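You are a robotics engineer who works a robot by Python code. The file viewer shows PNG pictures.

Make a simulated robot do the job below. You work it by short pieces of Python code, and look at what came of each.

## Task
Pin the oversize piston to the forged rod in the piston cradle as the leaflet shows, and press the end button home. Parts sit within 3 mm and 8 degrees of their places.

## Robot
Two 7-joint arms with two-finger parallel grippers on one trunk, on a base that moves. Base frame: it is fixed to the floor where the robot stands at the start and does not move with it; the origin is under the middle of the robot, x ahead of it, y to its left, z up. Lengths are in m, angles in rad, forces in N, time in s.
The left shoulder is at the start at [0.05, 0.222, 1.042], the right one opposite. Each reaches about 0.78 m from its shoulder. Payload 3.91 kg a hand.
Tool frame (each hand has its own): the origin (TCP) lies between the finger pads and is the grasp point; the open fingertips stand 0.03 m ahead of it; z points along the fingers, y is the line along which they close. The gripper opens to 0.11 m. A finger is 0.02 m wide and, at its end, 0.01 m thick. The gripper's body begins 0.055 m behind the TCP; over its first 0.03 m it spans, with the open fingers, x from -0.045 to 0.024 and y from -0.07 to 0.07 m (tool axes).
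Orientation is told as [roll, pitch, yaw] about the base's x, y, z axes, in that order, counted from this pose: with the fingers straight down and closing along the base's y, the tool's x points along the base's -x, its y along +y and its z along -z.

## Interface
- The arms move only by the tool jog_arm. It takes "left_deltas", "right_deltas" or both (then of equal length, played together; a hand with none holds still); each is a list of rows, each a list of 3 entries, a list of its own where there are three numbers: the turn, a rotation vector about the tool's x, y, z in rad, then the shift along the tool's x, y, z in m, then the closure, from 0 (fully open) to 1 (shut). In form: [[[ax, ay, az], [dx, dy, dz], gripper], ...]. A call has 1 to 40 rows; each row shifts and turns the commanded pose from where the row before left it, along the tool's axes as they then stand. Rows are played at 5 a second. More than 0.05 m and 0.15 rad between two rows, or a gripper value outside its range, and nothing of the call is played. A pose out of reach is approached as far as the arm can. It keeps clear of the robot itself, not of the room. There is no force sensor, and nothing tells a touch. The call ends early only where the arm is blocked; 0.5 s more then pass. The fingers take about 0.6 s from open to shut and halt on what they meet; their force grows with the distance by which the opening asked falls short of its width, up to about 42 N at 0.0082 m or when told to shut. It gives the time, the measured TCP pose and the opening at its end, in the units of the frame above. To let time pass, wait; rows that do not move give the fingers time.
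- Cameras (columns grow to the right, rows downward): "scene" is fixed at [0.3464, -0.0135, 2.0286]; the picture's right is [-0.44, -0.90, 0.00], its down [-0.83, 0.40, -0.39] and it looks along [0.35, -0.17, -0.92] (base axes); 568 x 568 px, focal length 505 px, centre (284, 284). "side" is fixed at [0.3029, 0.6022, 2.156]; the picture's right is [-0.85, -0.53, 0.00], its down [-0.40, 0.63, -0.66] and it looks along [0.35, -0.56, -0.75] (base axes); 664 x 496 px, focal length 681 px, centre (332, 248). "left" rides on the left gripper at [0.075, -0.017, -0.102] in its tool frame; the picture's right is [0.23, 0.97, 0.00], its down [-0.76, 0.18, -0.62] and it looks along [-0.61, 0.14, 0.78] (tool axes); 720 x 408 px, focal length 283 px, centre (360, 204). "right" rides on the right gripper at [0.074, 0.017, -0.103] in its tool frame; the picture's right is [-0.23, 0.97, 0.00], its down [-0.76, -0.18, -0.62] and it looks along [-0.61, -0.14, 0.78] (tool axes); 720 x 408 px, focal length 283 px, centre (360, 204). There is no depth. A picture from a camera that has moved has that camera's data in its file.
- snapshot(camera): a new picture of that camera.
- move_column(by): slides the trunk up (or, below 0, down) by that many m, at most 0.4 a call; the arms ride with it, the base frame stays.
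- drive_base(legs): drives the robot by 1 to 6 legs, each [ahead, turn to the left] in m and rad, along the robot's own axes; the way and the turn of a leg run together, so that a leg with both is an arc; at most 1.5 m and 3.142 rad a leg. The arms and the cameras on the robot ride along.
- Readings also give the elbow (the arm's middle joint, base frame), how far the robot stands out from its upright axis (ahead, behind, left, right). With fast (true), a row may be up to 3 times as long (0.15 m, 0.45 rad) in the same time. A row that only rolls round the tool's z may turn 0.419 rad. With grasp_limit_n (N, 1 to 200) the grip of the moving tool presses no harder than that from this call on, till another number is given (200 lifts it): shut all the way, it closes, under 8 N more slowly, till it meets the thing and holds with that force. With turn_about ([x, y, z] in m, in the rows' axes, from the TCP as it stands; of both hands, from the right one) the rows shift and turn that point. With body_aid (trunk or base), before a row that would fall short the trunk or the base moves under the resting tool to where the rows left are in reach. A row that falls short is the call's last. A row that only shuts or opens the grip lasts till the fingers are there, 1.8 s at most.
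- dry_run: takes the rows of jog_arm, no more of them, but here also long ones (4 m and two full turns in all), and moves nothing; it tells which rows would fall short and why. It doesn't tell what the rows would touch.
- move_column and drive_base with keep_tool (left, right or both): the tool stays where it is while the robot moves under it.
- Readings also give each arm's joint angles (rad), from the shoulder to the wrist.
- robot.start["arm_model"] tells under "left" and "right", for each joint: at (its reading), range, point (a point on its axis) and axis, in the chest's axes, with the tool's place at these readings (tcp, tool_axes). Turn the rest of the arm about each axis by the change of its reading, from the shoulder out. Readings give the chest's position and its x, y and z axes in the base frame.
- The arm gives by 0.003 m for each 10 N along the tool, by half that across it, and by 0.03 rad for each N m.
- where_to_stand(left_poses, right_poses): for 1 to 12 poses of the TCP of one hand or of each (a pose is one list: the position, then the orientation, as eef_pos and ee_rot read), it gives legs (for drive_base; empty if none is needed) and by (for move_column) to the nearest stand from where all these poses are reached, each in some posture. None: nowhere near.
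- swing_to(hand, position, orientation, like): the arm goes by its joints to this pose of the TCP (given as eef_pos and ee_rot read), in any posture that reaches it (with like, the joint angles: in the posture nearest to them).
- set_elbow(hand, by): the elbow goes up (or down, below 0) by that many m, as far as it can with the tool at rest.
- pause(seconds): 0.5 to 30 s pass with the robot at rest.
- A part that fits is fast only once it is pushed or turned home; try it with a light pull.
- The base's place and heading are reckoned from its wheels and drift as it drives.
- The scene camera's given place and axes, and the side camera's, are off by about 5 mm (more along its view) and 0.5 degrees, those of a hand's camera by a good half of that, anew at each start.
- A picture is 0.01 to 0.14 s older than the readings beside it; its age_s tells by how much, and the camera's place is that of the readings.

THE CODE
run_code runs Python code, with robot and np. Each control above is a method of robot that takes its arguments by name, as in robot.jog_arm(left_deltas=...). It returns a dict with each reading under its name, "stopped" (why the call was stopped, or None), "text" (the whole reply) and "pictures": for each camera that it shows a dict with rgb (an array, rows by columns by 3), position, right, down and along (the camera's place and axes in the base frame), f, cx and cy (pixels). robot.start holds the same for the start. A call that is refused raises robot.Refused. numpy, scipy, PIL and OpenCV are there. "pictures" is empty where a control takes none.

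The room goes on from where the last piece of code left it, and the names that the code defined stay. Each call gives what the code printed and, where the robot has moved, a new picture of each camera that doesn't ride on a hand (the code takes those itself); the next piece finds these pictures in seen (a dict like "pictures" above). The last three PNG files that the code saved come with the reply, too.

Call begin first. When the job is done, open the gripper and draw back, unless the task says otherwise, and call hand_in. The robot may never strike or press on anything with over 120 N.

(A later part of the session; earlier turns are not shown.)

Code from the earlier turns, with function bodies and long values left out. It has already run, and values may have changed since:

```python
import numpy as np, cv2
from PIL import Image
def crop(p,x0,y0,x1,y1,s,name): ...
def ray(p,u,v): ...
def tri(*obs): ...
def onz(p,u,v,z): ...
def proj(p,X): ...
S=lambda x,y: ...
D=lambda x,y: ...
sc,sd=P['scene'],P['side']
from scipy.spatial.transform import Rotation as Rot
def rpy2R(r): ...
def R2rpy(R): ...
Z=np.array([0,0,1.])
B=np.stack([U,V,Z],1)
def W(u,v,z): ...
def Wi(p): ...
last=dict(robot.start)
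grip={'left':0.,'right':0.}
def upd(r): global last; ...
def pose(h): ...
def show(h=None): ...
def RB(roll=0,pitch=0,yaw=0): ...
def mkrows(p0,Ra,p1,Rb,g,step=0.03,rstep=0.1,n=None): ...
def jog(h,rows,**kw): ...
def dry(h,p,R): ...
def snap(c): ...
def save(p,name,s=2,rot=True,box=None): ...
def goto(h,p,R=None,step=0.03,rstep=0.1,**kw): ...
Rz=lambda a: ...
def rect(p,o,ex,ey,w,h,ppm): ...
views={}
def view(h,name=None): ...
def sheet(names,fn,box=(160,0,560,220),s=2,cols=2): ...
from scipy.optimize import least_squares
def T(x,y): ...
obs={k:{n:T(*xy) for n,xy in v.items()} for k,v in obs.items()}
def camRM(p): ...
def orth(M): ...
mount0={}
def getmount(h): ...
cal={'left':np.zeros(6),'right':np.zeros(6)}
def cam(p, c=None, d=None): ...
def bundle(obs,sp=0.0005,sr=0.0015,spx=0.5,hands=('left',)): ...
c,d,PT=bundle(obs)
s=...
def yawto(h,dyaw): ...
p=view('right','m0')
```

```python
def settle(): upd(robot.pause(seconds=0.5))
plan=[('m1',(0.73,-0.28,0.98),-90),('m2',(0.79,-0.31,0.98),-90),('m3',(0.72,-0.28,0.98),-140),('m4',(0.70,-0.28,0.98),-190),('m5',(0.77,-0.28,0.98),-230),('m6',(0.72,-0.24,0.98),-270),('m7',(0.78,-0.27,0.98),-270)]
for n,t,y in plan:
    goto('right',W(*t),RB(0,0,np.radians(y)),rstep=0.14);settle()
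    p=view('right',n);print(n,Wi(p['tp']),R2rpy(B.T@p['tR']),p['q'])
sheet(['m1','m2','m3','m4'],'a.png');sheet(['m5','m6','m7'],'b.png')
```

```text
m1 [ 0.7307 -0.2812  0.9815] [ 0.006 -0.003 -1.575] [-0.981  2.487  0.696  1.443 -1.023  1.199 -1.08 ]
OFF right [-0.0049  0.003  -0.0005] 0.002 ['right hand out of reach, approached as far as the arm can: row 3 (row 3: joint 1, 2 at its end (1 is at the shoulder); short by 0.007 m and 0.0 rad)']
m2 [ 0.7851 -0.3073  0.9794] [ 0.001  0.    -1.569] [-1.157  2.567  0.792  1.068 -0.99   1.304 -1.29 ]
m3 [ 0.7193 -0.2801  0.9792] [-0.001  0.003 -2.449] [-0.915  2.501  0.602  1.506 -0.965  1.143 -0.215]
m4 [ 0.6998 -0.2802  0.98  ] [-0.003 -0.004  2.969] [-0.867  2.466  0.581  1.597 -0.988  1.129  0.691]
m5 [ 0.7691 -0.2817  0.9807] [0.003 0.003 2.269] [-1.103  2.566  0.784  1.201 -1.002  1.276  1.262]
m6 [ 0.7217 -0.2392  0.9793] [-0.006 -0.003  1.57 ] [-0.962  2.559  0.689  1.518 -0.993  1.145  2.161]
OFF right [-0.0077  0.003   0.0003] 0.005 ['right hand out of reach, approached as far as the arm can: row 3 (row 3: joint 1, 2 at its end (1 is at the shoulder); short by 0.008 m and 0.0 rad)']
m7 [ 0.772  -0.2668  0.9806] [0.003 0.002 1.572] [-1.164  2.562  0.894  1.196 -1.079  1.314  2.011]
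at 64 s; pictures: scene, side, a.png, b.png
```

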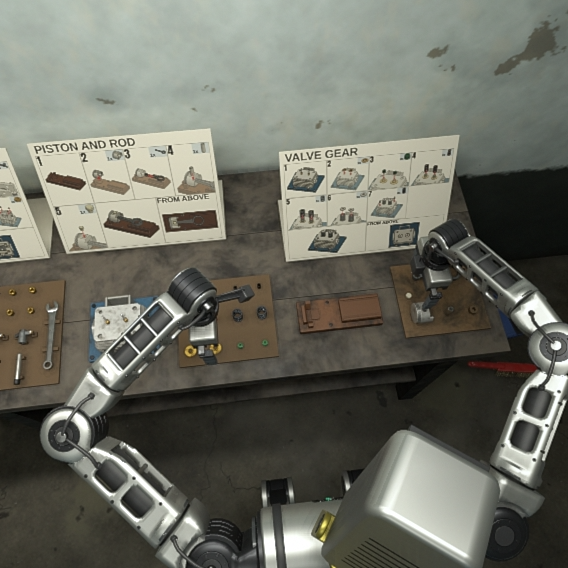

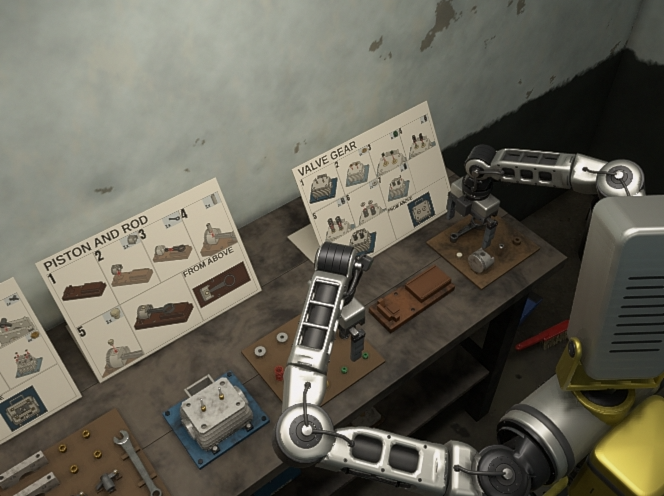

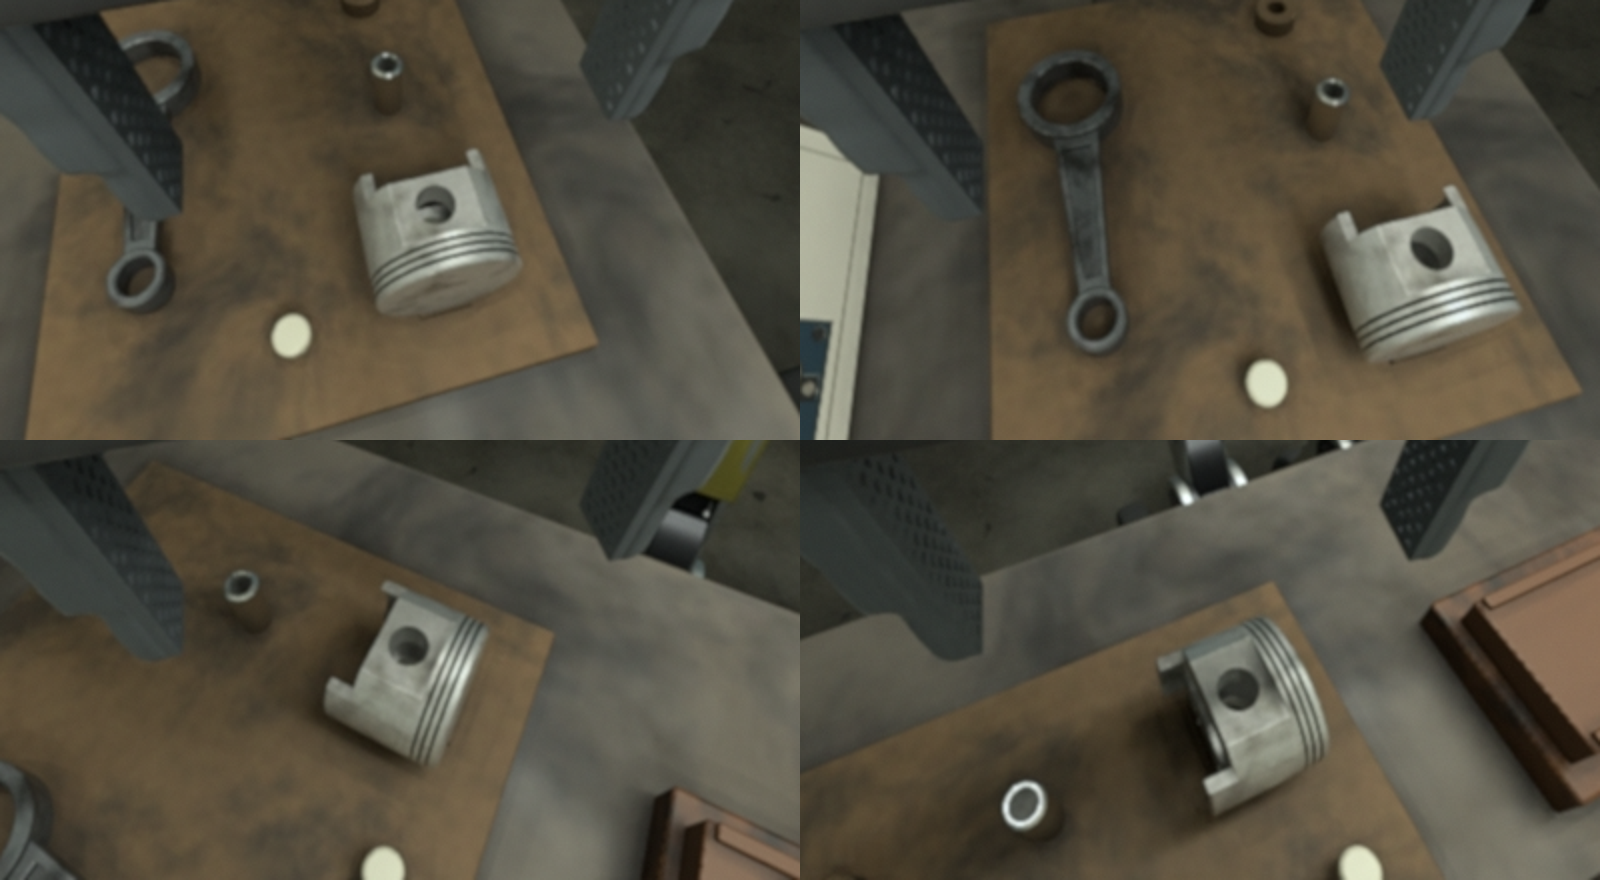

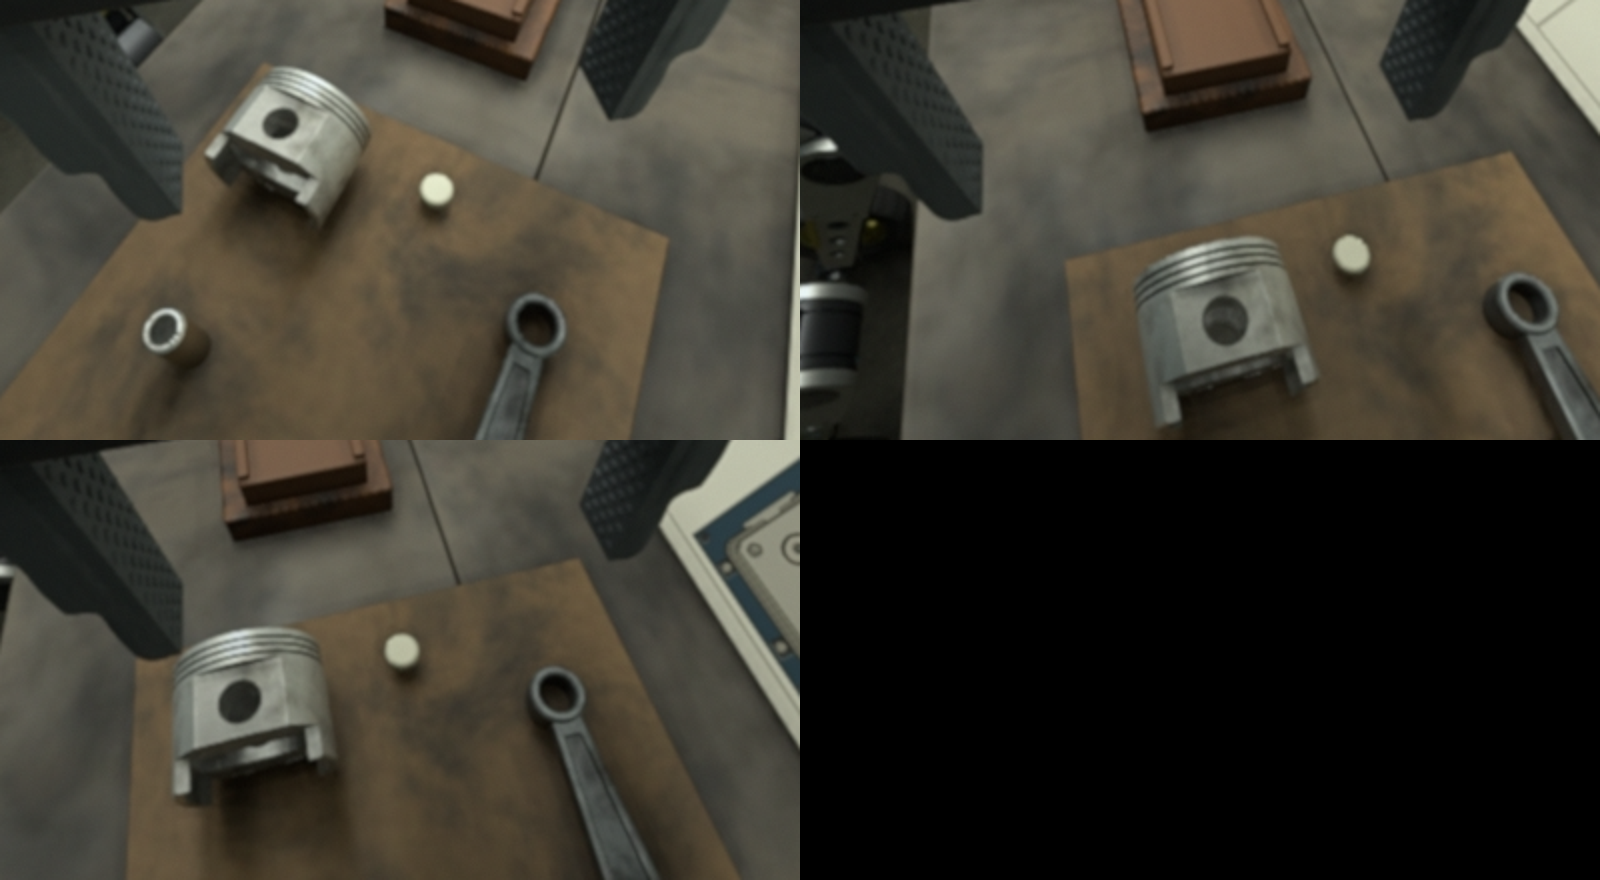

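```python
AM=robot.start['arm_model']
def fk(h,q,joints=False):
    m=AM[h];Rm=np.eye(3);t=np.zeros(3);pts=[]
    for i in range(7):
        a=np.array(m['axis'][i]);a=a/np.linalg.norm(a);p=np.array(m['point'][i])
        pts.append(Rm@p+t)
        Ri=Rot.from_rotvec(a*(q[i]-m['at'][i])).as_matrix()
        t=t+Rm@(p-Ri@p);Rm=Rm@Ri
    out=(Rm@np.array(m['tcp'])+t,Rm@orth(np.array(m['tool_axes']).T))
    return out+(np.array(pts),) if joints else out
def chest(r=None):
    r=r or last;return np.array(r['chest position']),orth(np.array(r['chest axes']).T)
def fkw(h,q,dz=0):
    c,A=chest();p,R,J=fk(h,q,True);c=c+Z*dz;return c+A@p,A@R,c+J@A.T
for h in ['left','right']:
    p,R,J=fkw(h,last[h+'_joint angles']);print(h,p-pose(h)[0],Rot.from_matrix(R.T@pose(h)[1]).as_rotvec());print(Wi(J))
def ik(h,p,R,q0,dz=0,w=0.002):
    lo,hi=np.array(AM[h]['range']).T;q0=np.clip(q0,lo+1e-3,hi-1e-3)
    def res(q):
        a,Ra,_=fkw(h,q,dz);return np.concatenate([a-p,0.2*Rot.from_matrix(Ra.T@R).as_rotvec(),w*(q-q0)])
    s=least_squares(res,q0,bounds=(lo,hi));return s.x,np.linalg.norm(s.fun[:6])
for t in [(0.70,-0.24,0.89),(0.80,-0.33,0.885),(0.747,-0.015,0.90),(0.747,-0.015,1.0)]:
    for q0 in [(1.7,0.6,1.6,1.2,1.4,1.6,0),(1.7,0.6,-1.6,1.2,-1.4,1.6,2)]:
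        q,e=ik('right',W(*t),RB(0,0,np.pi/2),np.array(q0));print(t,q.round(2),round(e,4),Wi(fkw('right',q)[2][3]))
```

```text
left [0.0014 0.0013 0.0008] [-0.0007  0.0007  0.0017]
[[0.2665 0.1589 1.1452]
 [0.266  0.2233 1.1452]
 [0.3241 0.2886 1.1633]
 [0.473  0.4276 1.2112]
 [0.5424 0.3704 1.2396]
 [0.6592 0.2215 1.2901]
 [0.6593 0.2215 1.2351]]
right [0.0008 0.0007 0.0002] [-0.0004  0.0003 -0.0004]
[[ 0.2686 -0.1567  1.1452]
 [ 0.269  -0.2211  1.1452]
 [ 0.338  -0.2696  1.1747]
 [ 0.5116 -0.3694  1.2356]
 [ 0.6018 -0.3463  1.221 ]
 [ 0.7729 -0.2656  1.1708]
 [ 0.7728 -0.2656  1.1158]]
(0.7, -0.24, 0.89) [ 2.05 -0.4   2.57  1.57  1.    0.89  0.85] 0.0073 [ 0.5232 -0.113   1.2579]
(0.7, -0.24, 0.89) [ 1.53  0.83 -1.72  1.6  -1.61  1.39  2.36] 0.0 [ 0.4856 -0.4259  1.1329]
(0.8, -0.33, 0.885) [ 1.51 -0.22  1.73  0.88  1.51  1.4   0.92] 0.0 [ 0.5626 -0.173   1.1229]
(0.8, -0.33, 0.885) [ 1.49  0.64 -1.7   0.88 -1.51  1.4   1.82] 0.0 [ 0.52   -0.3809  1.1232]
(0.747, -0.015, 0.9) [ 1.47 -0.4   2.57  0.03  0.55  1.61  1.96] 0.0456 [ 0.5436 -0.1129  1.1015]
(0.747, -0.015, 0.9) [ 1.53  0.13 -1.7   1.08 -1.54  1.43  2.53] 0.0 [ 0.5666 -0.2368  1.13  ]
(0.747, -0.015, 1.0) [ 1.67 -0.4   2.57  0.03  0.62  1.79  1.96] 0.0466 [ 0.5468 -0.1128  1.156 ]
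(0.747, -0.015, 1.0) [ 1.7   0.13 -1.64  1.08 -1.43  1.59  2.52] 0.0 [ 0.5645 -0.2385  1.1831]
at 64 s; pictures: none, as the robot has not moved
```

```python
pr=robot.start['pictures']['right']
for uv in [(62,150),(30,100),(10,60),(200,150)]: print(uv,Wi(onz(pr,*uv,0)))
for uv in [(600,120),(640,150),(660,170)]: print('side',uv,Wi(onz(sd,*uv,0)))
goto('right',W(0.70,-0.30,1.12));goto('right',W(0.52,-0.45,1.15));show('right')
qt,e=ik('right',W(0.52,-0.45,1.15),RB(0,0,np.pi/2),np.array((1.7,1.2,-1.6,1.8,-1.4,1.8,2)));print(qt,e)
q0=np.array(last['right_joint angles'])
for s in np.linspace(0,1,9):
    p,R,J=fkw('right',q0+(qt-q0)*s);print(round(s,2),Wi(p),Wi(J[3]),Wi(J[5]))
```

```text
(62, 150) [ 1.2476 -1.7023  0.    ]
(30, 100) [ 0.9918 -1.7135  0.    ]
(10, 60) [ 0.8211 -1.6973  0.    ]
(200, 150) [ 1.1585 -0.9942  0.    ]
side (600, 120) [ 1.4432 -2.1196  0.    ]
side (640, 150) [ 1.1766 -2.0808  0.    ]
side (660, 170) [ 1.0311 -2.0319  0.    ]
right uvz [ 0.5194 -0.449   1.1485] rpy(bench) [0.003 0.    1.572] gap 0.1102 q [0.291, 1.777, 0.227, 1.81, -1.222, 2.018, 1.888] elbow [ 0.2694 -0.5146  1.2064]
[ 0.354   2.0084 -0.025   1.8017 -1.0774  1.798   1.7811] 0.00011802754927957297
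0.0 [ 0.5182 -0.4486  1.1491] [ 0.2688 -0.5115  1.2091] [ 0.5188 -0.4489  1.3391]
0.12 [ 0.5191 -0.4478  1.1493] [ 0.2661 -0.5096  1.2166] [ 0.5199 -0.4479  1.3393]
0.25 [ 0.5197 -0.4473  1.1495] [ 0.2633 -0.5076  1.224 ] [ 0.5208 -0.4472  1.3395]
0.38 [ 0.5202 -0.447   1.1496] [ 0.2603 -0.5053  1.2312] [ 0.5214 -0.4468  1.3396]
0.5 [ 0.5205 -0.447   1.1497] [ 0.2572 -0.5028  1.2384] [ 0.5217 -0.4468  1.3396]
0.62 [ 0.5206 -0.4473  1.1497] [ 0.2541 -0.5002  1.2454] [ 0.5217 -0.4471  1.3397]
0.75 [ 0.5205 -0.4479  1.1498] [ 0.2508 -0.4973  1.2523] [ 0.5214 -0.4478  1.3398]
0.88 [ 0.5203 -0.4488  1.1498] [ 0.2474 -0.4943  1.2591] [ 0.5208 -0.4488  1.3398]
1.0 [ 0.5199 -0.45    1.15  ] [ 0.2439 -0.491   1.2658] [ 0.5199 -0.4501  1.34  ]
at 68 s; pictures: scene, side
```

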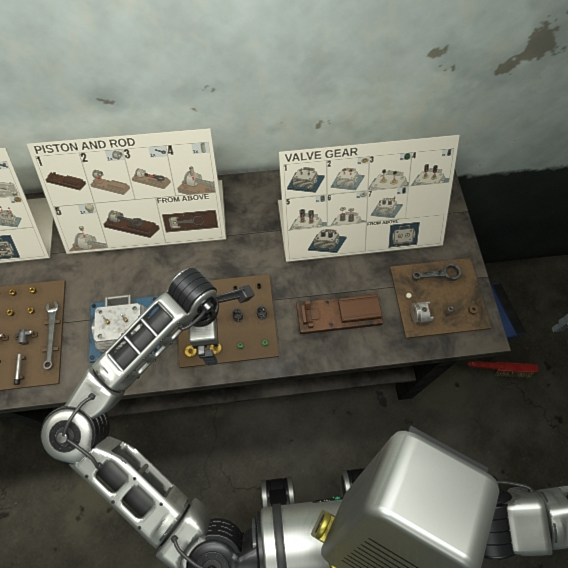

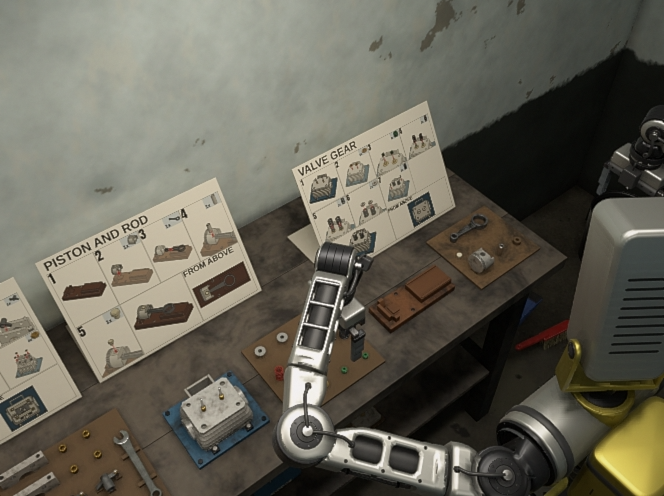

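```python
tgt=W(0.66,-0.36,1.08)
qt,e=ik('right',tgt,RB(0,0,np.pi/2),np.array((1.8,0.9,-1.6,1.6,-1.4,1.8,2)));print(qt,e)
q0=np.array(last['right_joint angles'])
for s in np.linspace(0,1,9):
    p,R,J=fkw('right',q0+(qt-q0)*s);print(round(s,2),Wi(p),Wi(J[3]),Wi(J[5]))
zs=[Wi(fkw('right',q0+(qt-q0)*s)[0]) for s in np.linspace(0,1,20)]
if min(z[2] for z in zs)>1.03 and max(z[0] for z in zs)<0.78:
    upd(robot.swing_to(hand='right',position=tgt.tolist(),orientation=R2rpy(RB(0,0,np.pi/2)).tolist(),like=qt.tolist()));show('right')
```

```text
[ 1.8843  1.1153 -1.565   1.6012 -1.4202  1.8527  2.0853] 4.475090985876593e-06
0.0 [ 0.5182 -0.4486  1.1491] [ 0.2688 -0.5115  1.2091] [ 0.5188 -0.4489  1.3391]
0.12 [ 0.5241 -0.4568  1.1242] [ 0.2693 -0.5164  1.1828] [ 0.523  -0.4736  1.3135]
0.25 [ 0.5371 -0.4547  1.1002] [ 0.2791 -0.5186  1.1593] [ 0.5355 -0.4855  1.2877]
0.38 [ 0.5558 -0.4439  1.0802] [ 0.2967 -0.5179  1.1417] [ 0.5551 -0.4846  1.2657]
0.5 [ 0.5779 -0.4265  1.0662] [ 0.3199 -0.5145  1.132 ] [ 0.5794 -0.4718  1.2507]
0.62 [ 0.6011 -0.4058  1.0594] [ 0.3458 -0.5086  1.1316] [ 0.6049 -0.4495  1.2442]
0.75 [ 0.6233 -0.3854  1.0595] [ 0.3715 -0.5004  1.141 ] [ 0.6283 -0.4208  1.2461]
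0.88 [ 0.6431 -0.369   1.0664] [ 0.3939 -0.4903  1.16  ] [ 0.6471 -0.3897  1.2553]
1.0 [ 0.66 -0.36  1.08] [ 0.4103 -0.4786  1.187 ] [ 0.66   -0.3601  1.27  ]
right uvz [ 0.6609 -0.3599  1.0802] rpy(bench) [-0.002  0.001  1.57 ] gap 0.1102 q [1.834, 1.117, -1.499, 1.611, -1.44, 1.871, 2.094] elbow [ 0.4116 -0.4792  1.1811]
at 71 s; pictures: scene, side
```

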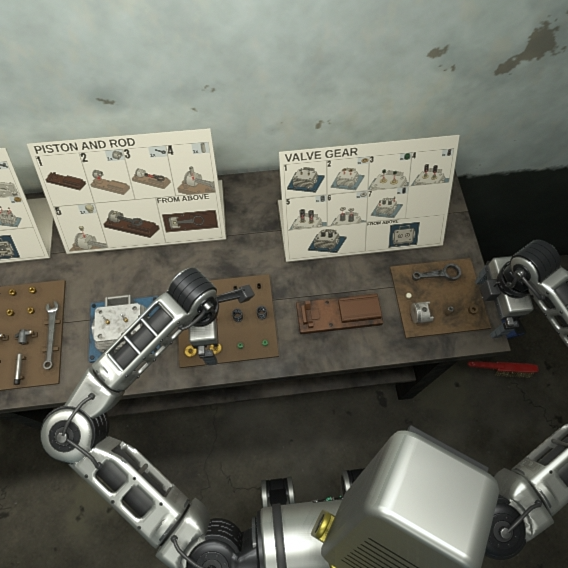

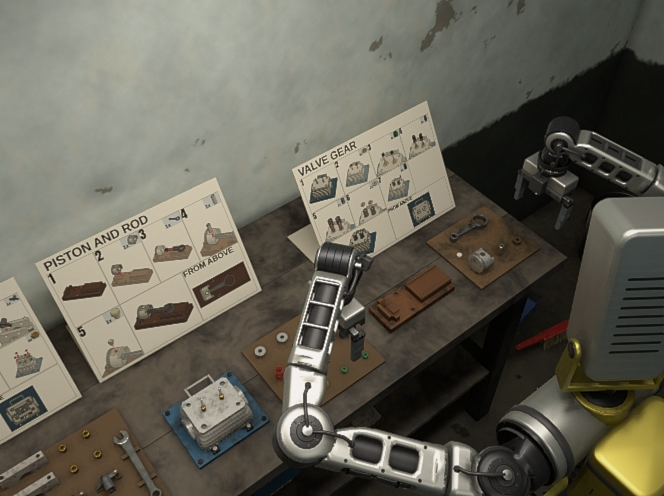

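```python
Ry=lambda a:Rot.from_rotvec([0,a,0]).as_matrix()
Rx=lambda a:Rot.from_rotvec([a,0,0]).as_matrix()
RY=lambda y:RB(0,0,np.radians(y))
plan=[('m8',(0.71,-0.27,0.96),RY(90)@Ry(-0.5)),('m9',(0.78,-0.31,0.96),RY(90)@Ry(-0.5)),('m10',(0.76,-0.33,0.97),RY(90)),('r1',(0.745,-0.12,0.97),RY(90)),('r2',(0.745,-0.02,0.97),RY(90)),('r3',(0.745,-0.06,0.96),RY(90)@Ry(-0.5)),('r4',(0.745,-0.04,0.97),RY(170)),('r5',(0.745,-0.04,0.97),RY(170)@Ry(0.3))]
for n,t,R in plan:
    goto('right',W(*t),R,rstep=0.14);settle()
    p=view('right',n);print(n,Wi(p['tp']),R2rpy(B.T@p['tR']),p['q'])
sheet(['m8','m9','m10','r1'],'a.png');sheet(['r2','r3','r4','r5'],'b.png')
```

```text
m8 [ 0.7096 -0.2689  0.9604] [-0.001 -0.494  1.575] [ 1.452  1.026 -1.466  1.464 -1.176  1.365  1.96 ]
m9 [ 0.7796 -0.3091  0.959 ] [ 0.003 -0.508  1.568] [ 1.468  0.799 -1.445  0.922 -1.154  1.508  1.684]
m10 [ 0.7598 -0.3315  0.9703] [-0.002  0.003  1.565] [ 1.63   0.824 -1.628  1.216 -1.529  1.573  1.976]
r1 [ 0.7439 -0.1228  0.9701] [0.    0.    1.571] [ 1.616  0.449 -1.618  1.323 -1.524  1.555  2.45 ]
r2 [ 0.7451 -0.0188  0.9685] [0.    0.    1.571] [ 1.625  0.152 -1.604  1.117 -1.511  1.571  2.541]
r3 [ 0.7447 -0.0593  0.9625] [ 0.005 -0.501  1.571] [ 1.436  0.511 -1.401  1.347 -1.358  1.283  2.358]
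r4 [ 0.7448 -0.0398  0.9697] [0.    0.004 2.967] [ 1.595  0.216 -1.557  1.173 -1.56   1.599  1.138]
r5 [ 0.7451 -0.0396  0.9695] [-0.003  0.301  2.965] [ 1.634  0.297 -1.63   1.459 -1.799  1.468  1.363]
at 87 s; pictures: scene, side, a.png, b.png
```

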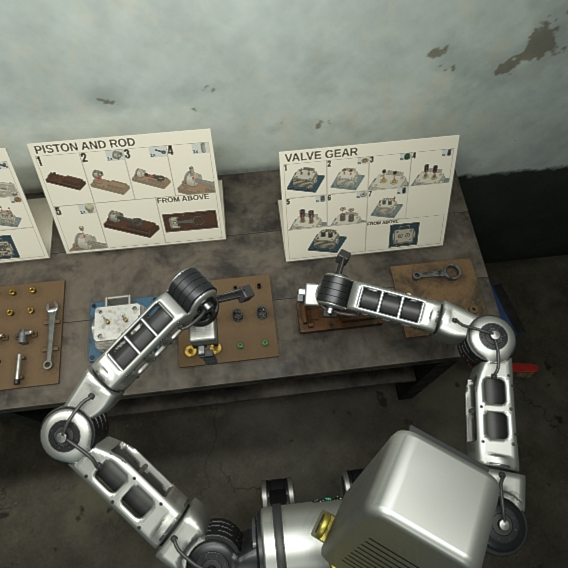

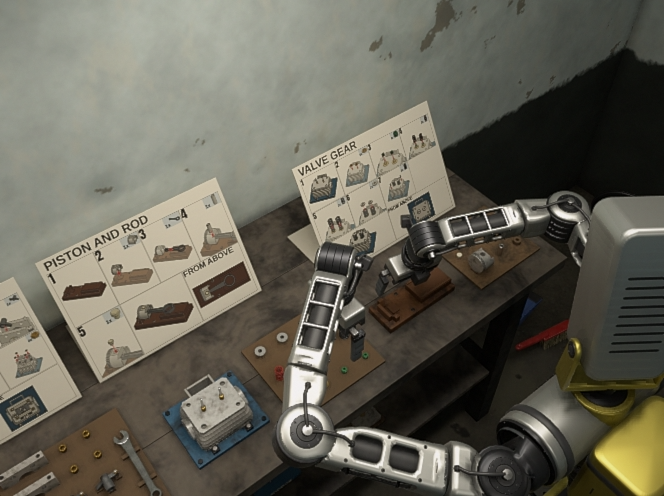

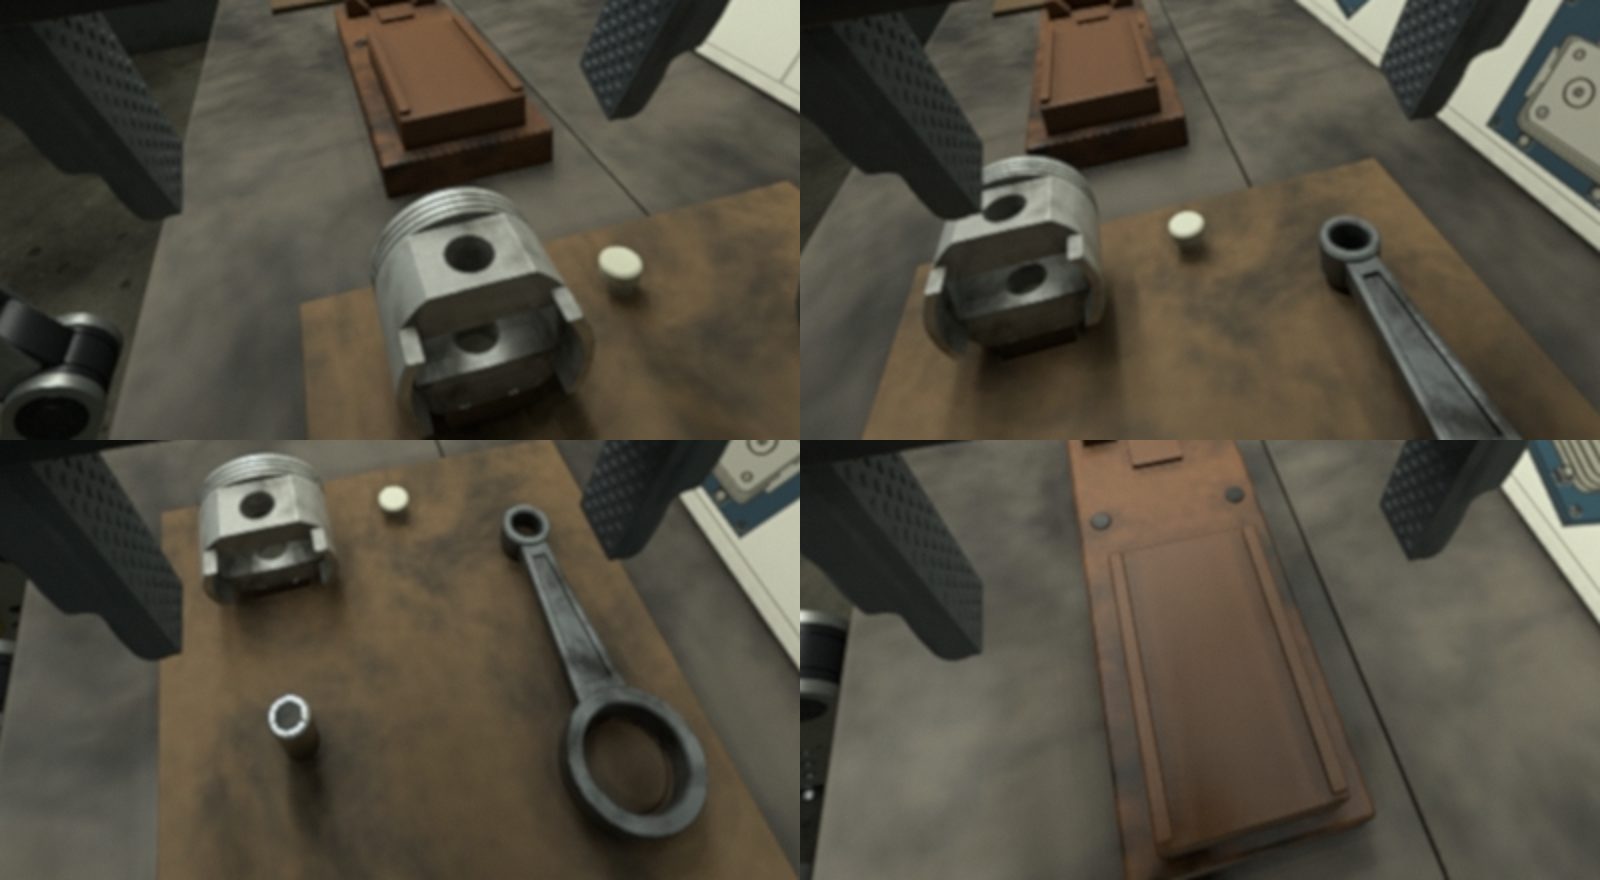

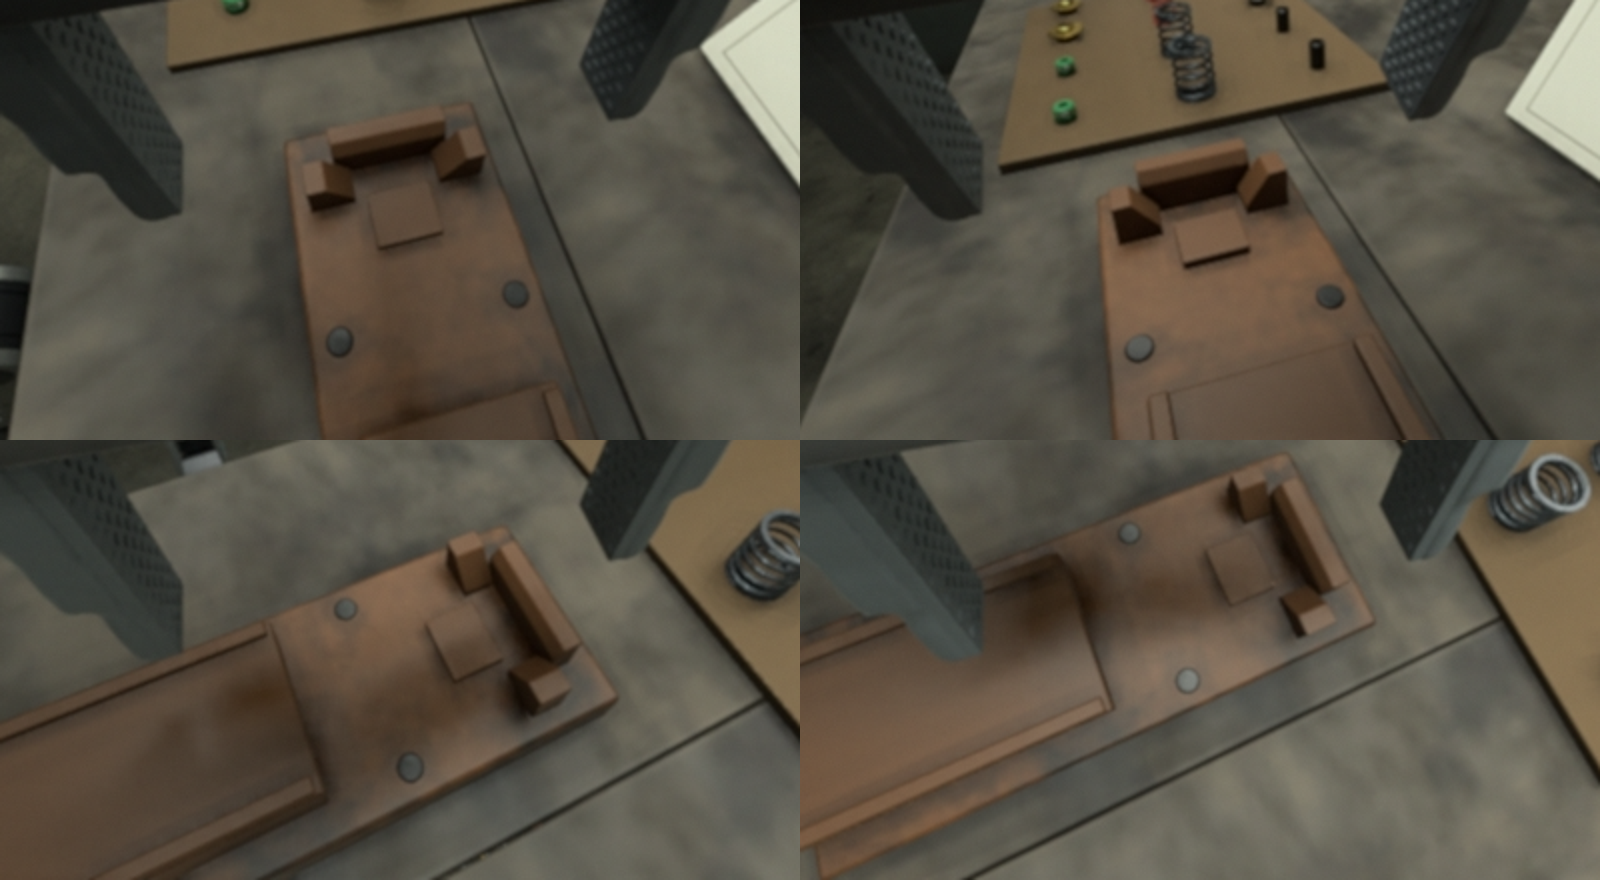

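```python
getmount('right');print(mount0['right'])
o2={
'm1':dict(bore=(435,203),btn=(291,335),pin=(387,65),se=(136,275),mA=(597,345)),
'm2':dict(bore=(1432,247),btn=(1266,383),pin=(1332,91),se=(1097,319),be=(1068,92),mA=(1581,392)),
'm3':dict(bore=(409,645),btn=(383,868),pin=(241,585),mA=(555,634)),
'm4':dict(bore=(1238,689),pin=(1024,804),mA=(1273,581)),
'm5':dict(bore=(280,123),btn=(436,188),pin=(164,330),se=(537,323),mA=(266,64),mB=(668,239)),
'm6':dict(bore=(1225,320),btn=(1351,254),se=(1527,303),mA=(1066,262),mB=(1511,152)),
'm7':dict(bore=(240,700),btn=(402,649),se=(558,693),mB=(579,559)),
'm8':dict(bore=(469,254),btn=(620,262),lb=(477,338),mA=(301,304),mB=(789,181)),
'm9':dict(bore=(1004,208),btn=(1186,223),se=(1350,236),lb=(1026,279),mB=(1374,158)),
'm10':dict(bore=(257,505),btn=(393,497),se=(526,523),pin=(289,715),be=(637,761),mA=(162,513)),
'r1':dict(sN=(1101,521),sF=(1234,494),prN=(1134,464),prF=(1182,455)),
'r2':dict(sN=(340,341),sF=(515,293),pwN=(368,196),pwF=(429,183),prN=(378,247),prF=(442,232),plN=(286,143),plF=(471,102)),
'r3':dict(sN=(1139,347),sF=(1330,296),pwN=(1173,222),pwF=(1237,209),prN=(1184,263),prF=(1250,247),plN=(1098,199),g=(1064,105)),
'r4':dict(sN=(346,608),sF=(410,767),prN=(427,622),prF=(455,679),pwF=(501,658),plN=(505,527),plF=(618,697)),
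'r5':dict(sN=(1129,532),sF=(1187,680),prN=(1206,549),prF=(1232,604),pwN=(1247,531),pwF=(1275,586),plN=(1287,453),plF=(1376,623))}
for k,v in o2.items(): obs[k]={n:T(*xy) for n,xy in v.items()}
for k in obs:
    for n in ['woN','woF','wiN','wiF']: obs[k].pop(n,None)
def toolpose(p):
    if 'fused' not in p:
        t,M=mount0[p['hand']];Rt=orth(camRM(p))@M.T;tp=p['position']-Rt@t
        p['fused']=(Wi((tp+p['tp'])/2),B.T@orth(Rt+p['tR']))
    return p['fused']
def cam(p,c=None,d=None):
    if isinstance(p,str): p=views[p]
    h=p['hand'];c=cal[h] if c is None else c
    t,M=mount0[h];tp,Rt=toolpose(p)
    if d is None: d=p.get('d')
    if d is not None: tp=tp+d[:3];Rt=Rot.from_rotvec(d[3:]).as_matrix()@Rt
    Rc=Rt@M@Rot.from_rotvec(c[3:]).as_matrix()
    return dict(rgb=p['rgb'],position=tp+Rt@(t+c[:3]),right=Rc[:,0],down=Rc[:,1],along=Rc[:,2],f=p['f'],cx=p['cx'],cy=p['cy'],tp=tp,tR=Rt)
import time;t0=time.time()
c,d,PT=bundle(obs);print(time.time()-t0)
for k in d: print(k,(d[k]*1000).round(1),{n:tuple(np.round(proj(cam(k,c[0 if views[k]['hand']=='left' else 1],d[k]),PT[n])-obs[k][n],1).tolist()) for n in obs[k] if np.abs(proj(cam(k,c[0 if views[k]['hand']=='left' else 1],d[k]),PT[n])-obs[k][n]).max()>0.9})
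for k in PT: print(k,PT[k])
```

```text
spread [0.0013 0.0009 0.0009]
(array([ 0.0739,  0.0179, -0.1015]), array([[-0.2271, -0.7614, -0.6072],
       [ 0.9739, -0.1776, -0.1416],
       [-0.0001, -0.6235,  0.7818]]))
rms px 0.40330068107619743 max 2.4147894808244814
cal [[-4.3882 -0.4862 -1.4219 -0.4227  1.9803  5.5652]
 [-1.8159 -1.1482 -1.4893 -5.3786 -0.9918  1.6017]] 
sd [0.8861 0.9224 1.1925 3.5854 3.6785 3.4815 0.7044 0.535  1.0422 3.2026
 2.4524 2.4404]
14.857995986938477
c2 [ 0.5 -0.2  0.1 -0.1 -0.3 -0.2] {'pwF': (-0.2, -1.5)}
c3 [ 0.3 -0.1 -0.1 -0.1 -0.4 -0. ] {}
c4 [-0.9 -0.1  0.2  0.   0.5  1.5] {'prN': (-0.9, -0.2), 'g': (0.9, -0.3)}
c5 [-0.7  0.1  0.5  0.1  0.4 -0.9] {'pwN': (1.5, 0.8)}
c6 [-0.5 -0.2 -0.2 -0.4  0.3 -0.1] {}
c7 [-0.2 -0.4 -0.2 -0.6  0.  -0. ] {'pwF': (1.1, 0.1), 'prN': (-0.9, 0.3), 'tF': (2.4, 0.1)}
c8 [-0.   0.4 -0.2  0.4  0.2 -0. ] {'prF': (-1.0, -0.6)}
m1 [ 0.   0.3 -0.1  0.1  0.2  0.6] {}
m2 [-0.3 -1.  -0.3 -0.4  0.1 -1.3] {'se': (0.1, 1.0)}
m3 [ 0.1 -0.5  0.5 -0.3 -0.1  0.3] {'btn': (-0.3, -1.2)}
m4 [ 0.3 -0.1 -0.3 -0.1 -0.5  0. ] {}
m5 [ 0.5  0.4 -0.   0.4 -0.2  0.4] {}
m6 [ 0.   1.1  0.1  0.5  0.1 -0.4] {}
m7 [-0.6  0.1 -0.   0.1  0.2  0.3] {}
m8 [ 0.   0.1 -0.1 -0.1  0.1  0.6] {}
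m9 [ 0.1 -0.5 -0.1 -0.3 -0.1 -0.1] {}
m10 [-0.2  0.   0.5  0.2  0.2 -0.4] {}
r1 [ 0.3  0.2  0.2  0.3 -0.2 -0.2] {}
r2 [-0.   0.3  0.6  0.2  0.1  0. ] {}
r3 [-0.2  0.  -0.4 -0.2  0.1 -0.4] {'pwN': (-0.1, -1.5), 'pwF': (1.0, -0.7)}
r4 [ 0.7 -0.4 -0.3 -0.4 -0.3 -0. ] {}
r5 [ 0.4  0.4 -0.1  0.3 -0.2  0.3] {'pwN': (-1.4, 0.1)}
be [ 0.8264 -0.3813  0.8737]
bore [ 0.7201 -0.2765  0.9077]
btn [ 0.7743 -0.2581  0.8702]
g [0.6919 0.1133 0.8666]
lb [ 0.7202 -0.2779  0.8796]
mA [ 0.6705 -0.2324  0.8574]
mB [ 0.8632 -0.2312  0.8583]
pin [ 0.7209 -0.3462  0.8901]
plF [0.7859 0.0252 0.8684]
plN [0.7078 0.0249 0.8672]
prF [ 0.7591 -0.025   0.8717]
prN [ 0.7358 -0.0257  0.8723]
pwF [ 0.7588 -0.0061  0.8718]
pwN [ 0.7351 -0.0063  0.872 ]
sF [ 0.7774 -0.0505  0.8694]
sN [ 0.7174 -0.051   0.8696]
se [ 0.8246 -0.2884  0.8756]
tF [ 0.776  -0.0774  0.8848]
tN [ 0.7196 -0.0781  0.8858]
at 87 s; pictures: none, as the robot has not moved
```

```python
cal['left']=c[0];cal['right']=c[1]
for k in d: views[k]['d']=d[k]
from PIL import ImageDraw
def top(p,cu,cv,z,w=0.08,h=0.08,ppm=6000,grid=0.01,marks=(),gain=1.0):
    # picture: right = -v, up = +u
    cm=cam(p) if (isinstance(p,str) or 'hand' in p) else p
    o=np.array([cu+h/2,cv+w/2,z]);a=rect(cm,o,np.array([0,-1.,0]),np.array([-1.,0,0]),w,h,ppm)
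    im=Image.fromarray(np.clip(a*float(gain),0,255).astype(np.uint8));dr=ImageDraw.Draw(im)
    px=lambda u,v:((o[1]-v)*ppm,(o[0]-u)*ppm)
    if grid:
        us=np.arange(np.ceil((cu-h/2)/grid),np.floor((cu+h/2)/grid)+1)*grid;vs=np.arange(np.ceil((cv-w/2)/grid),np.floor((cv+w/2)/grid)+1)*grid
        for u in us:
            dr.text((0,px(u,0)[1]-5),'%.0f'%(u*1000),fill=(255,255,0))
            for v in vs:
                x,y=px(u,v);dr.line([x-2,y,x+2,y],fill=(0,255,255));dr.line([x,y-2,x,y+2],fill=(0,255,255))
        for v in vs: dr.text((px(0,v)[0]-10,0),'%.0f'%(v*1000),fill=(255,255,0))
    for (u,v,r) in marks:
        x,y=px(u,v);dr.ellipse([x-r*ppm,y-r*ppm,x+r*ppm,y+r*ppm],outline=(255,0,0))
    return im
def tile(ims,fn,cols=3):
    w=max(i.width for i in ims);h=max(i.height for i in ims);o=Image.new('RGB',(w*cols,h*((len(ims)+cols-1)//cols)))
    for i,t in enumerate(ims): o.paste(t,((i%cols)*w,(i//cols)*h))
    o.save(fn)
tile([top(k,0.72,-0.275,0.9077) for k in ['m1','m2','m3','m4','m6','m8']],'a.png')
tile([top(k,0.747,-0.01,z,w=0.08,h=0.09) for k,z in [('c2',0.872),('c6',0.872),('c8',0.872),('c2',0.886),('c6',0.886),('c8',0.886)]],'b.png')
```

```text
at 87 s; pictures: a.png, b.png
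```

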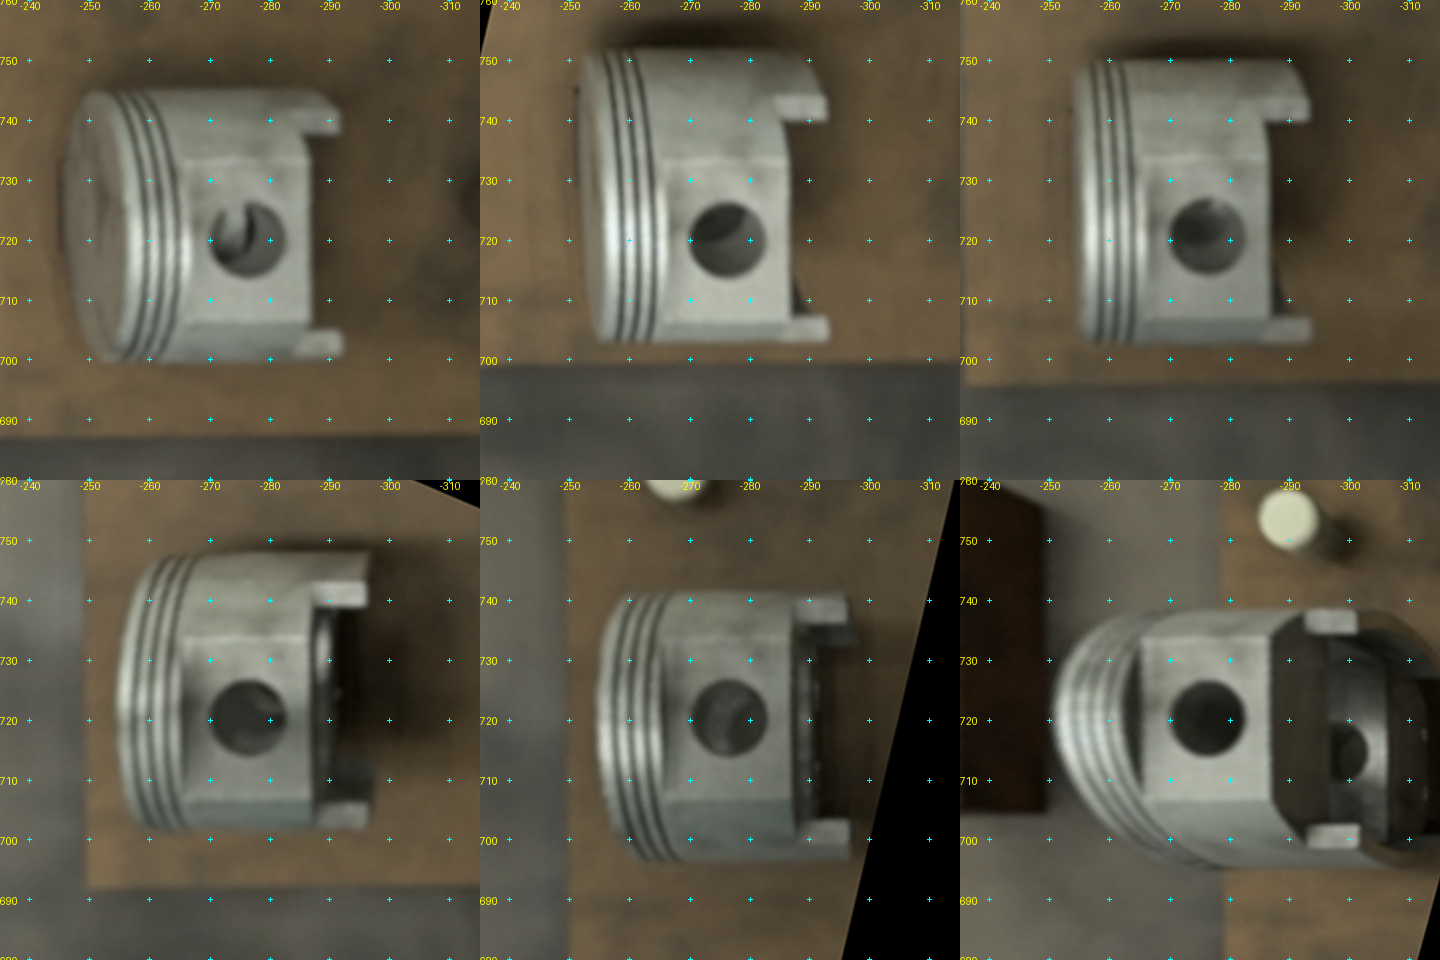

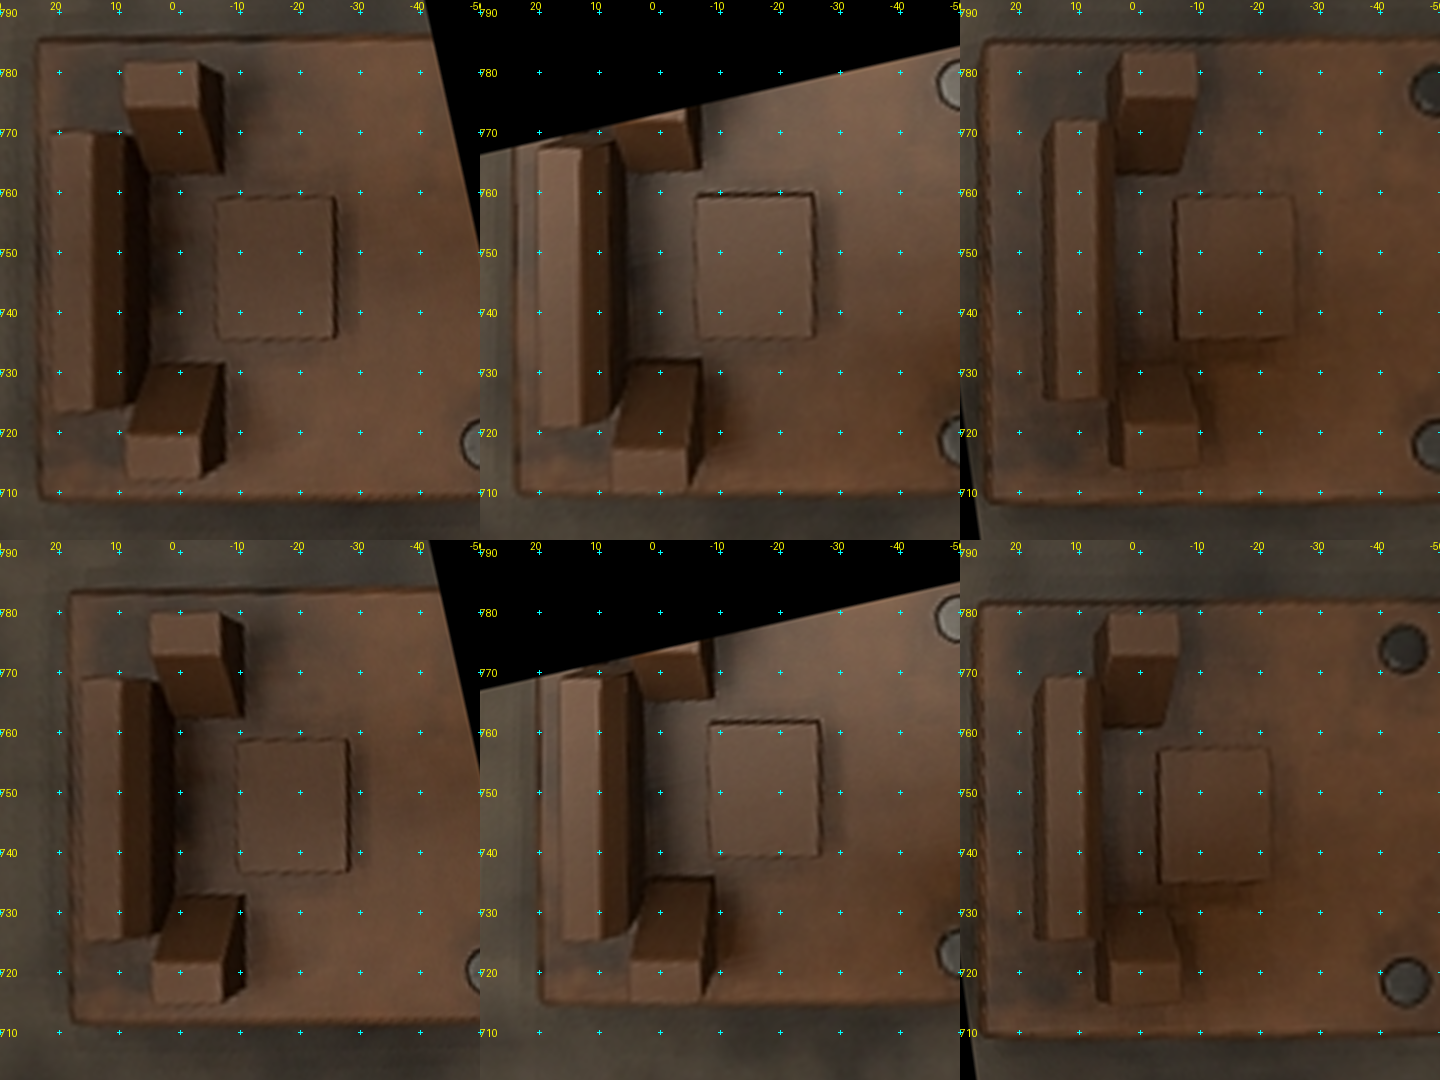

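```python
def plane(p,c,ex,ey,w=0.08,h=0.08,ppm=6000,grid=0.01,gain=1.0,gamma=1.0):
    # ex: picture right, ey: picture down (bench axes)
    cm=cam(p) if (isinstance(p,str) or 'hand' in p) else p
    c=np.array(c,float);ex=np.array(ex,float);ey=np.array(ey,float);o=c-ex*w/2-ey*h/2
    a=rect(cm,o,ex,ey,w,h,ppm)
    im=Image.fromarray(np.clip((a/255.)**gamma*255*gain,0,255).astype(np.uint8));dr=ImageDraw.Draw(im)
    if grid:
        ix=np.argmax(abs(ex));iy=np.argmax(abs(ey))
        xs=np.arange(np.ceil((c[ix]-w/2)/grid),np.floor((c[ix]+w/2)/grid)+1)*grid;ys=np.arange(np.ceil((c[iy]-h/2)/grid),np.floor((c[iy]+h/2)/grid)+1)*grid
        for yy in ys:
            y=(yy-o[iy])/ey[iy]*ppm;dr.text((0,y-5),'%.0f'%(yy*1000),fill=(255,255,0))
            for xx in xs:
                x=(xx-o[ix])/ex[ix]*ppm;dr.line([x-2,y,x+2,y],fill=(0,255,255));dr.line([x,y-2,x,y+2],fill=(0,255,255))
        for xx in xs: dr.text(((xx-o[ix])/ex[ix]*ppm-10,0),'%.0f'%(xx*1000),fill=(255,255,0))
    return im
tile([plane(k,(0.72,v,0.885),(1,0,0),(0,0,-1),gamma=0.65) for v in (-0.287,-0.2945) for k in ['m8','m9','m10']],'a.png')
tile([top(k,0.825,-0.34,0.875,w=0.15,h=0.06,ppm=5000,gain=1.4) for k in ['m2','m10','m9','m7']],'b.png',2)
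tile([plane('m9',(0.8246,-0.2884-0.009,0.868),(1,0,0),(0,0,-1),w=0.06,h=0.06,ppm=8000,gamma=0.65),plane('m9',(0.7743,-0.2581,0.868),(1,0,0),(0,0,-1),w=0.06,h=0.06,ppm=8000,gamma=0.65),plane('m1',(0.7209,-0.3462,0.875),(-1,0,0),(0,0,-1),w=0.06,h=0.06,ppm=8000,gamma=0.65)],'c.png')
```

```text
at 87 s; pictures: a.png, b.png, c.png
```

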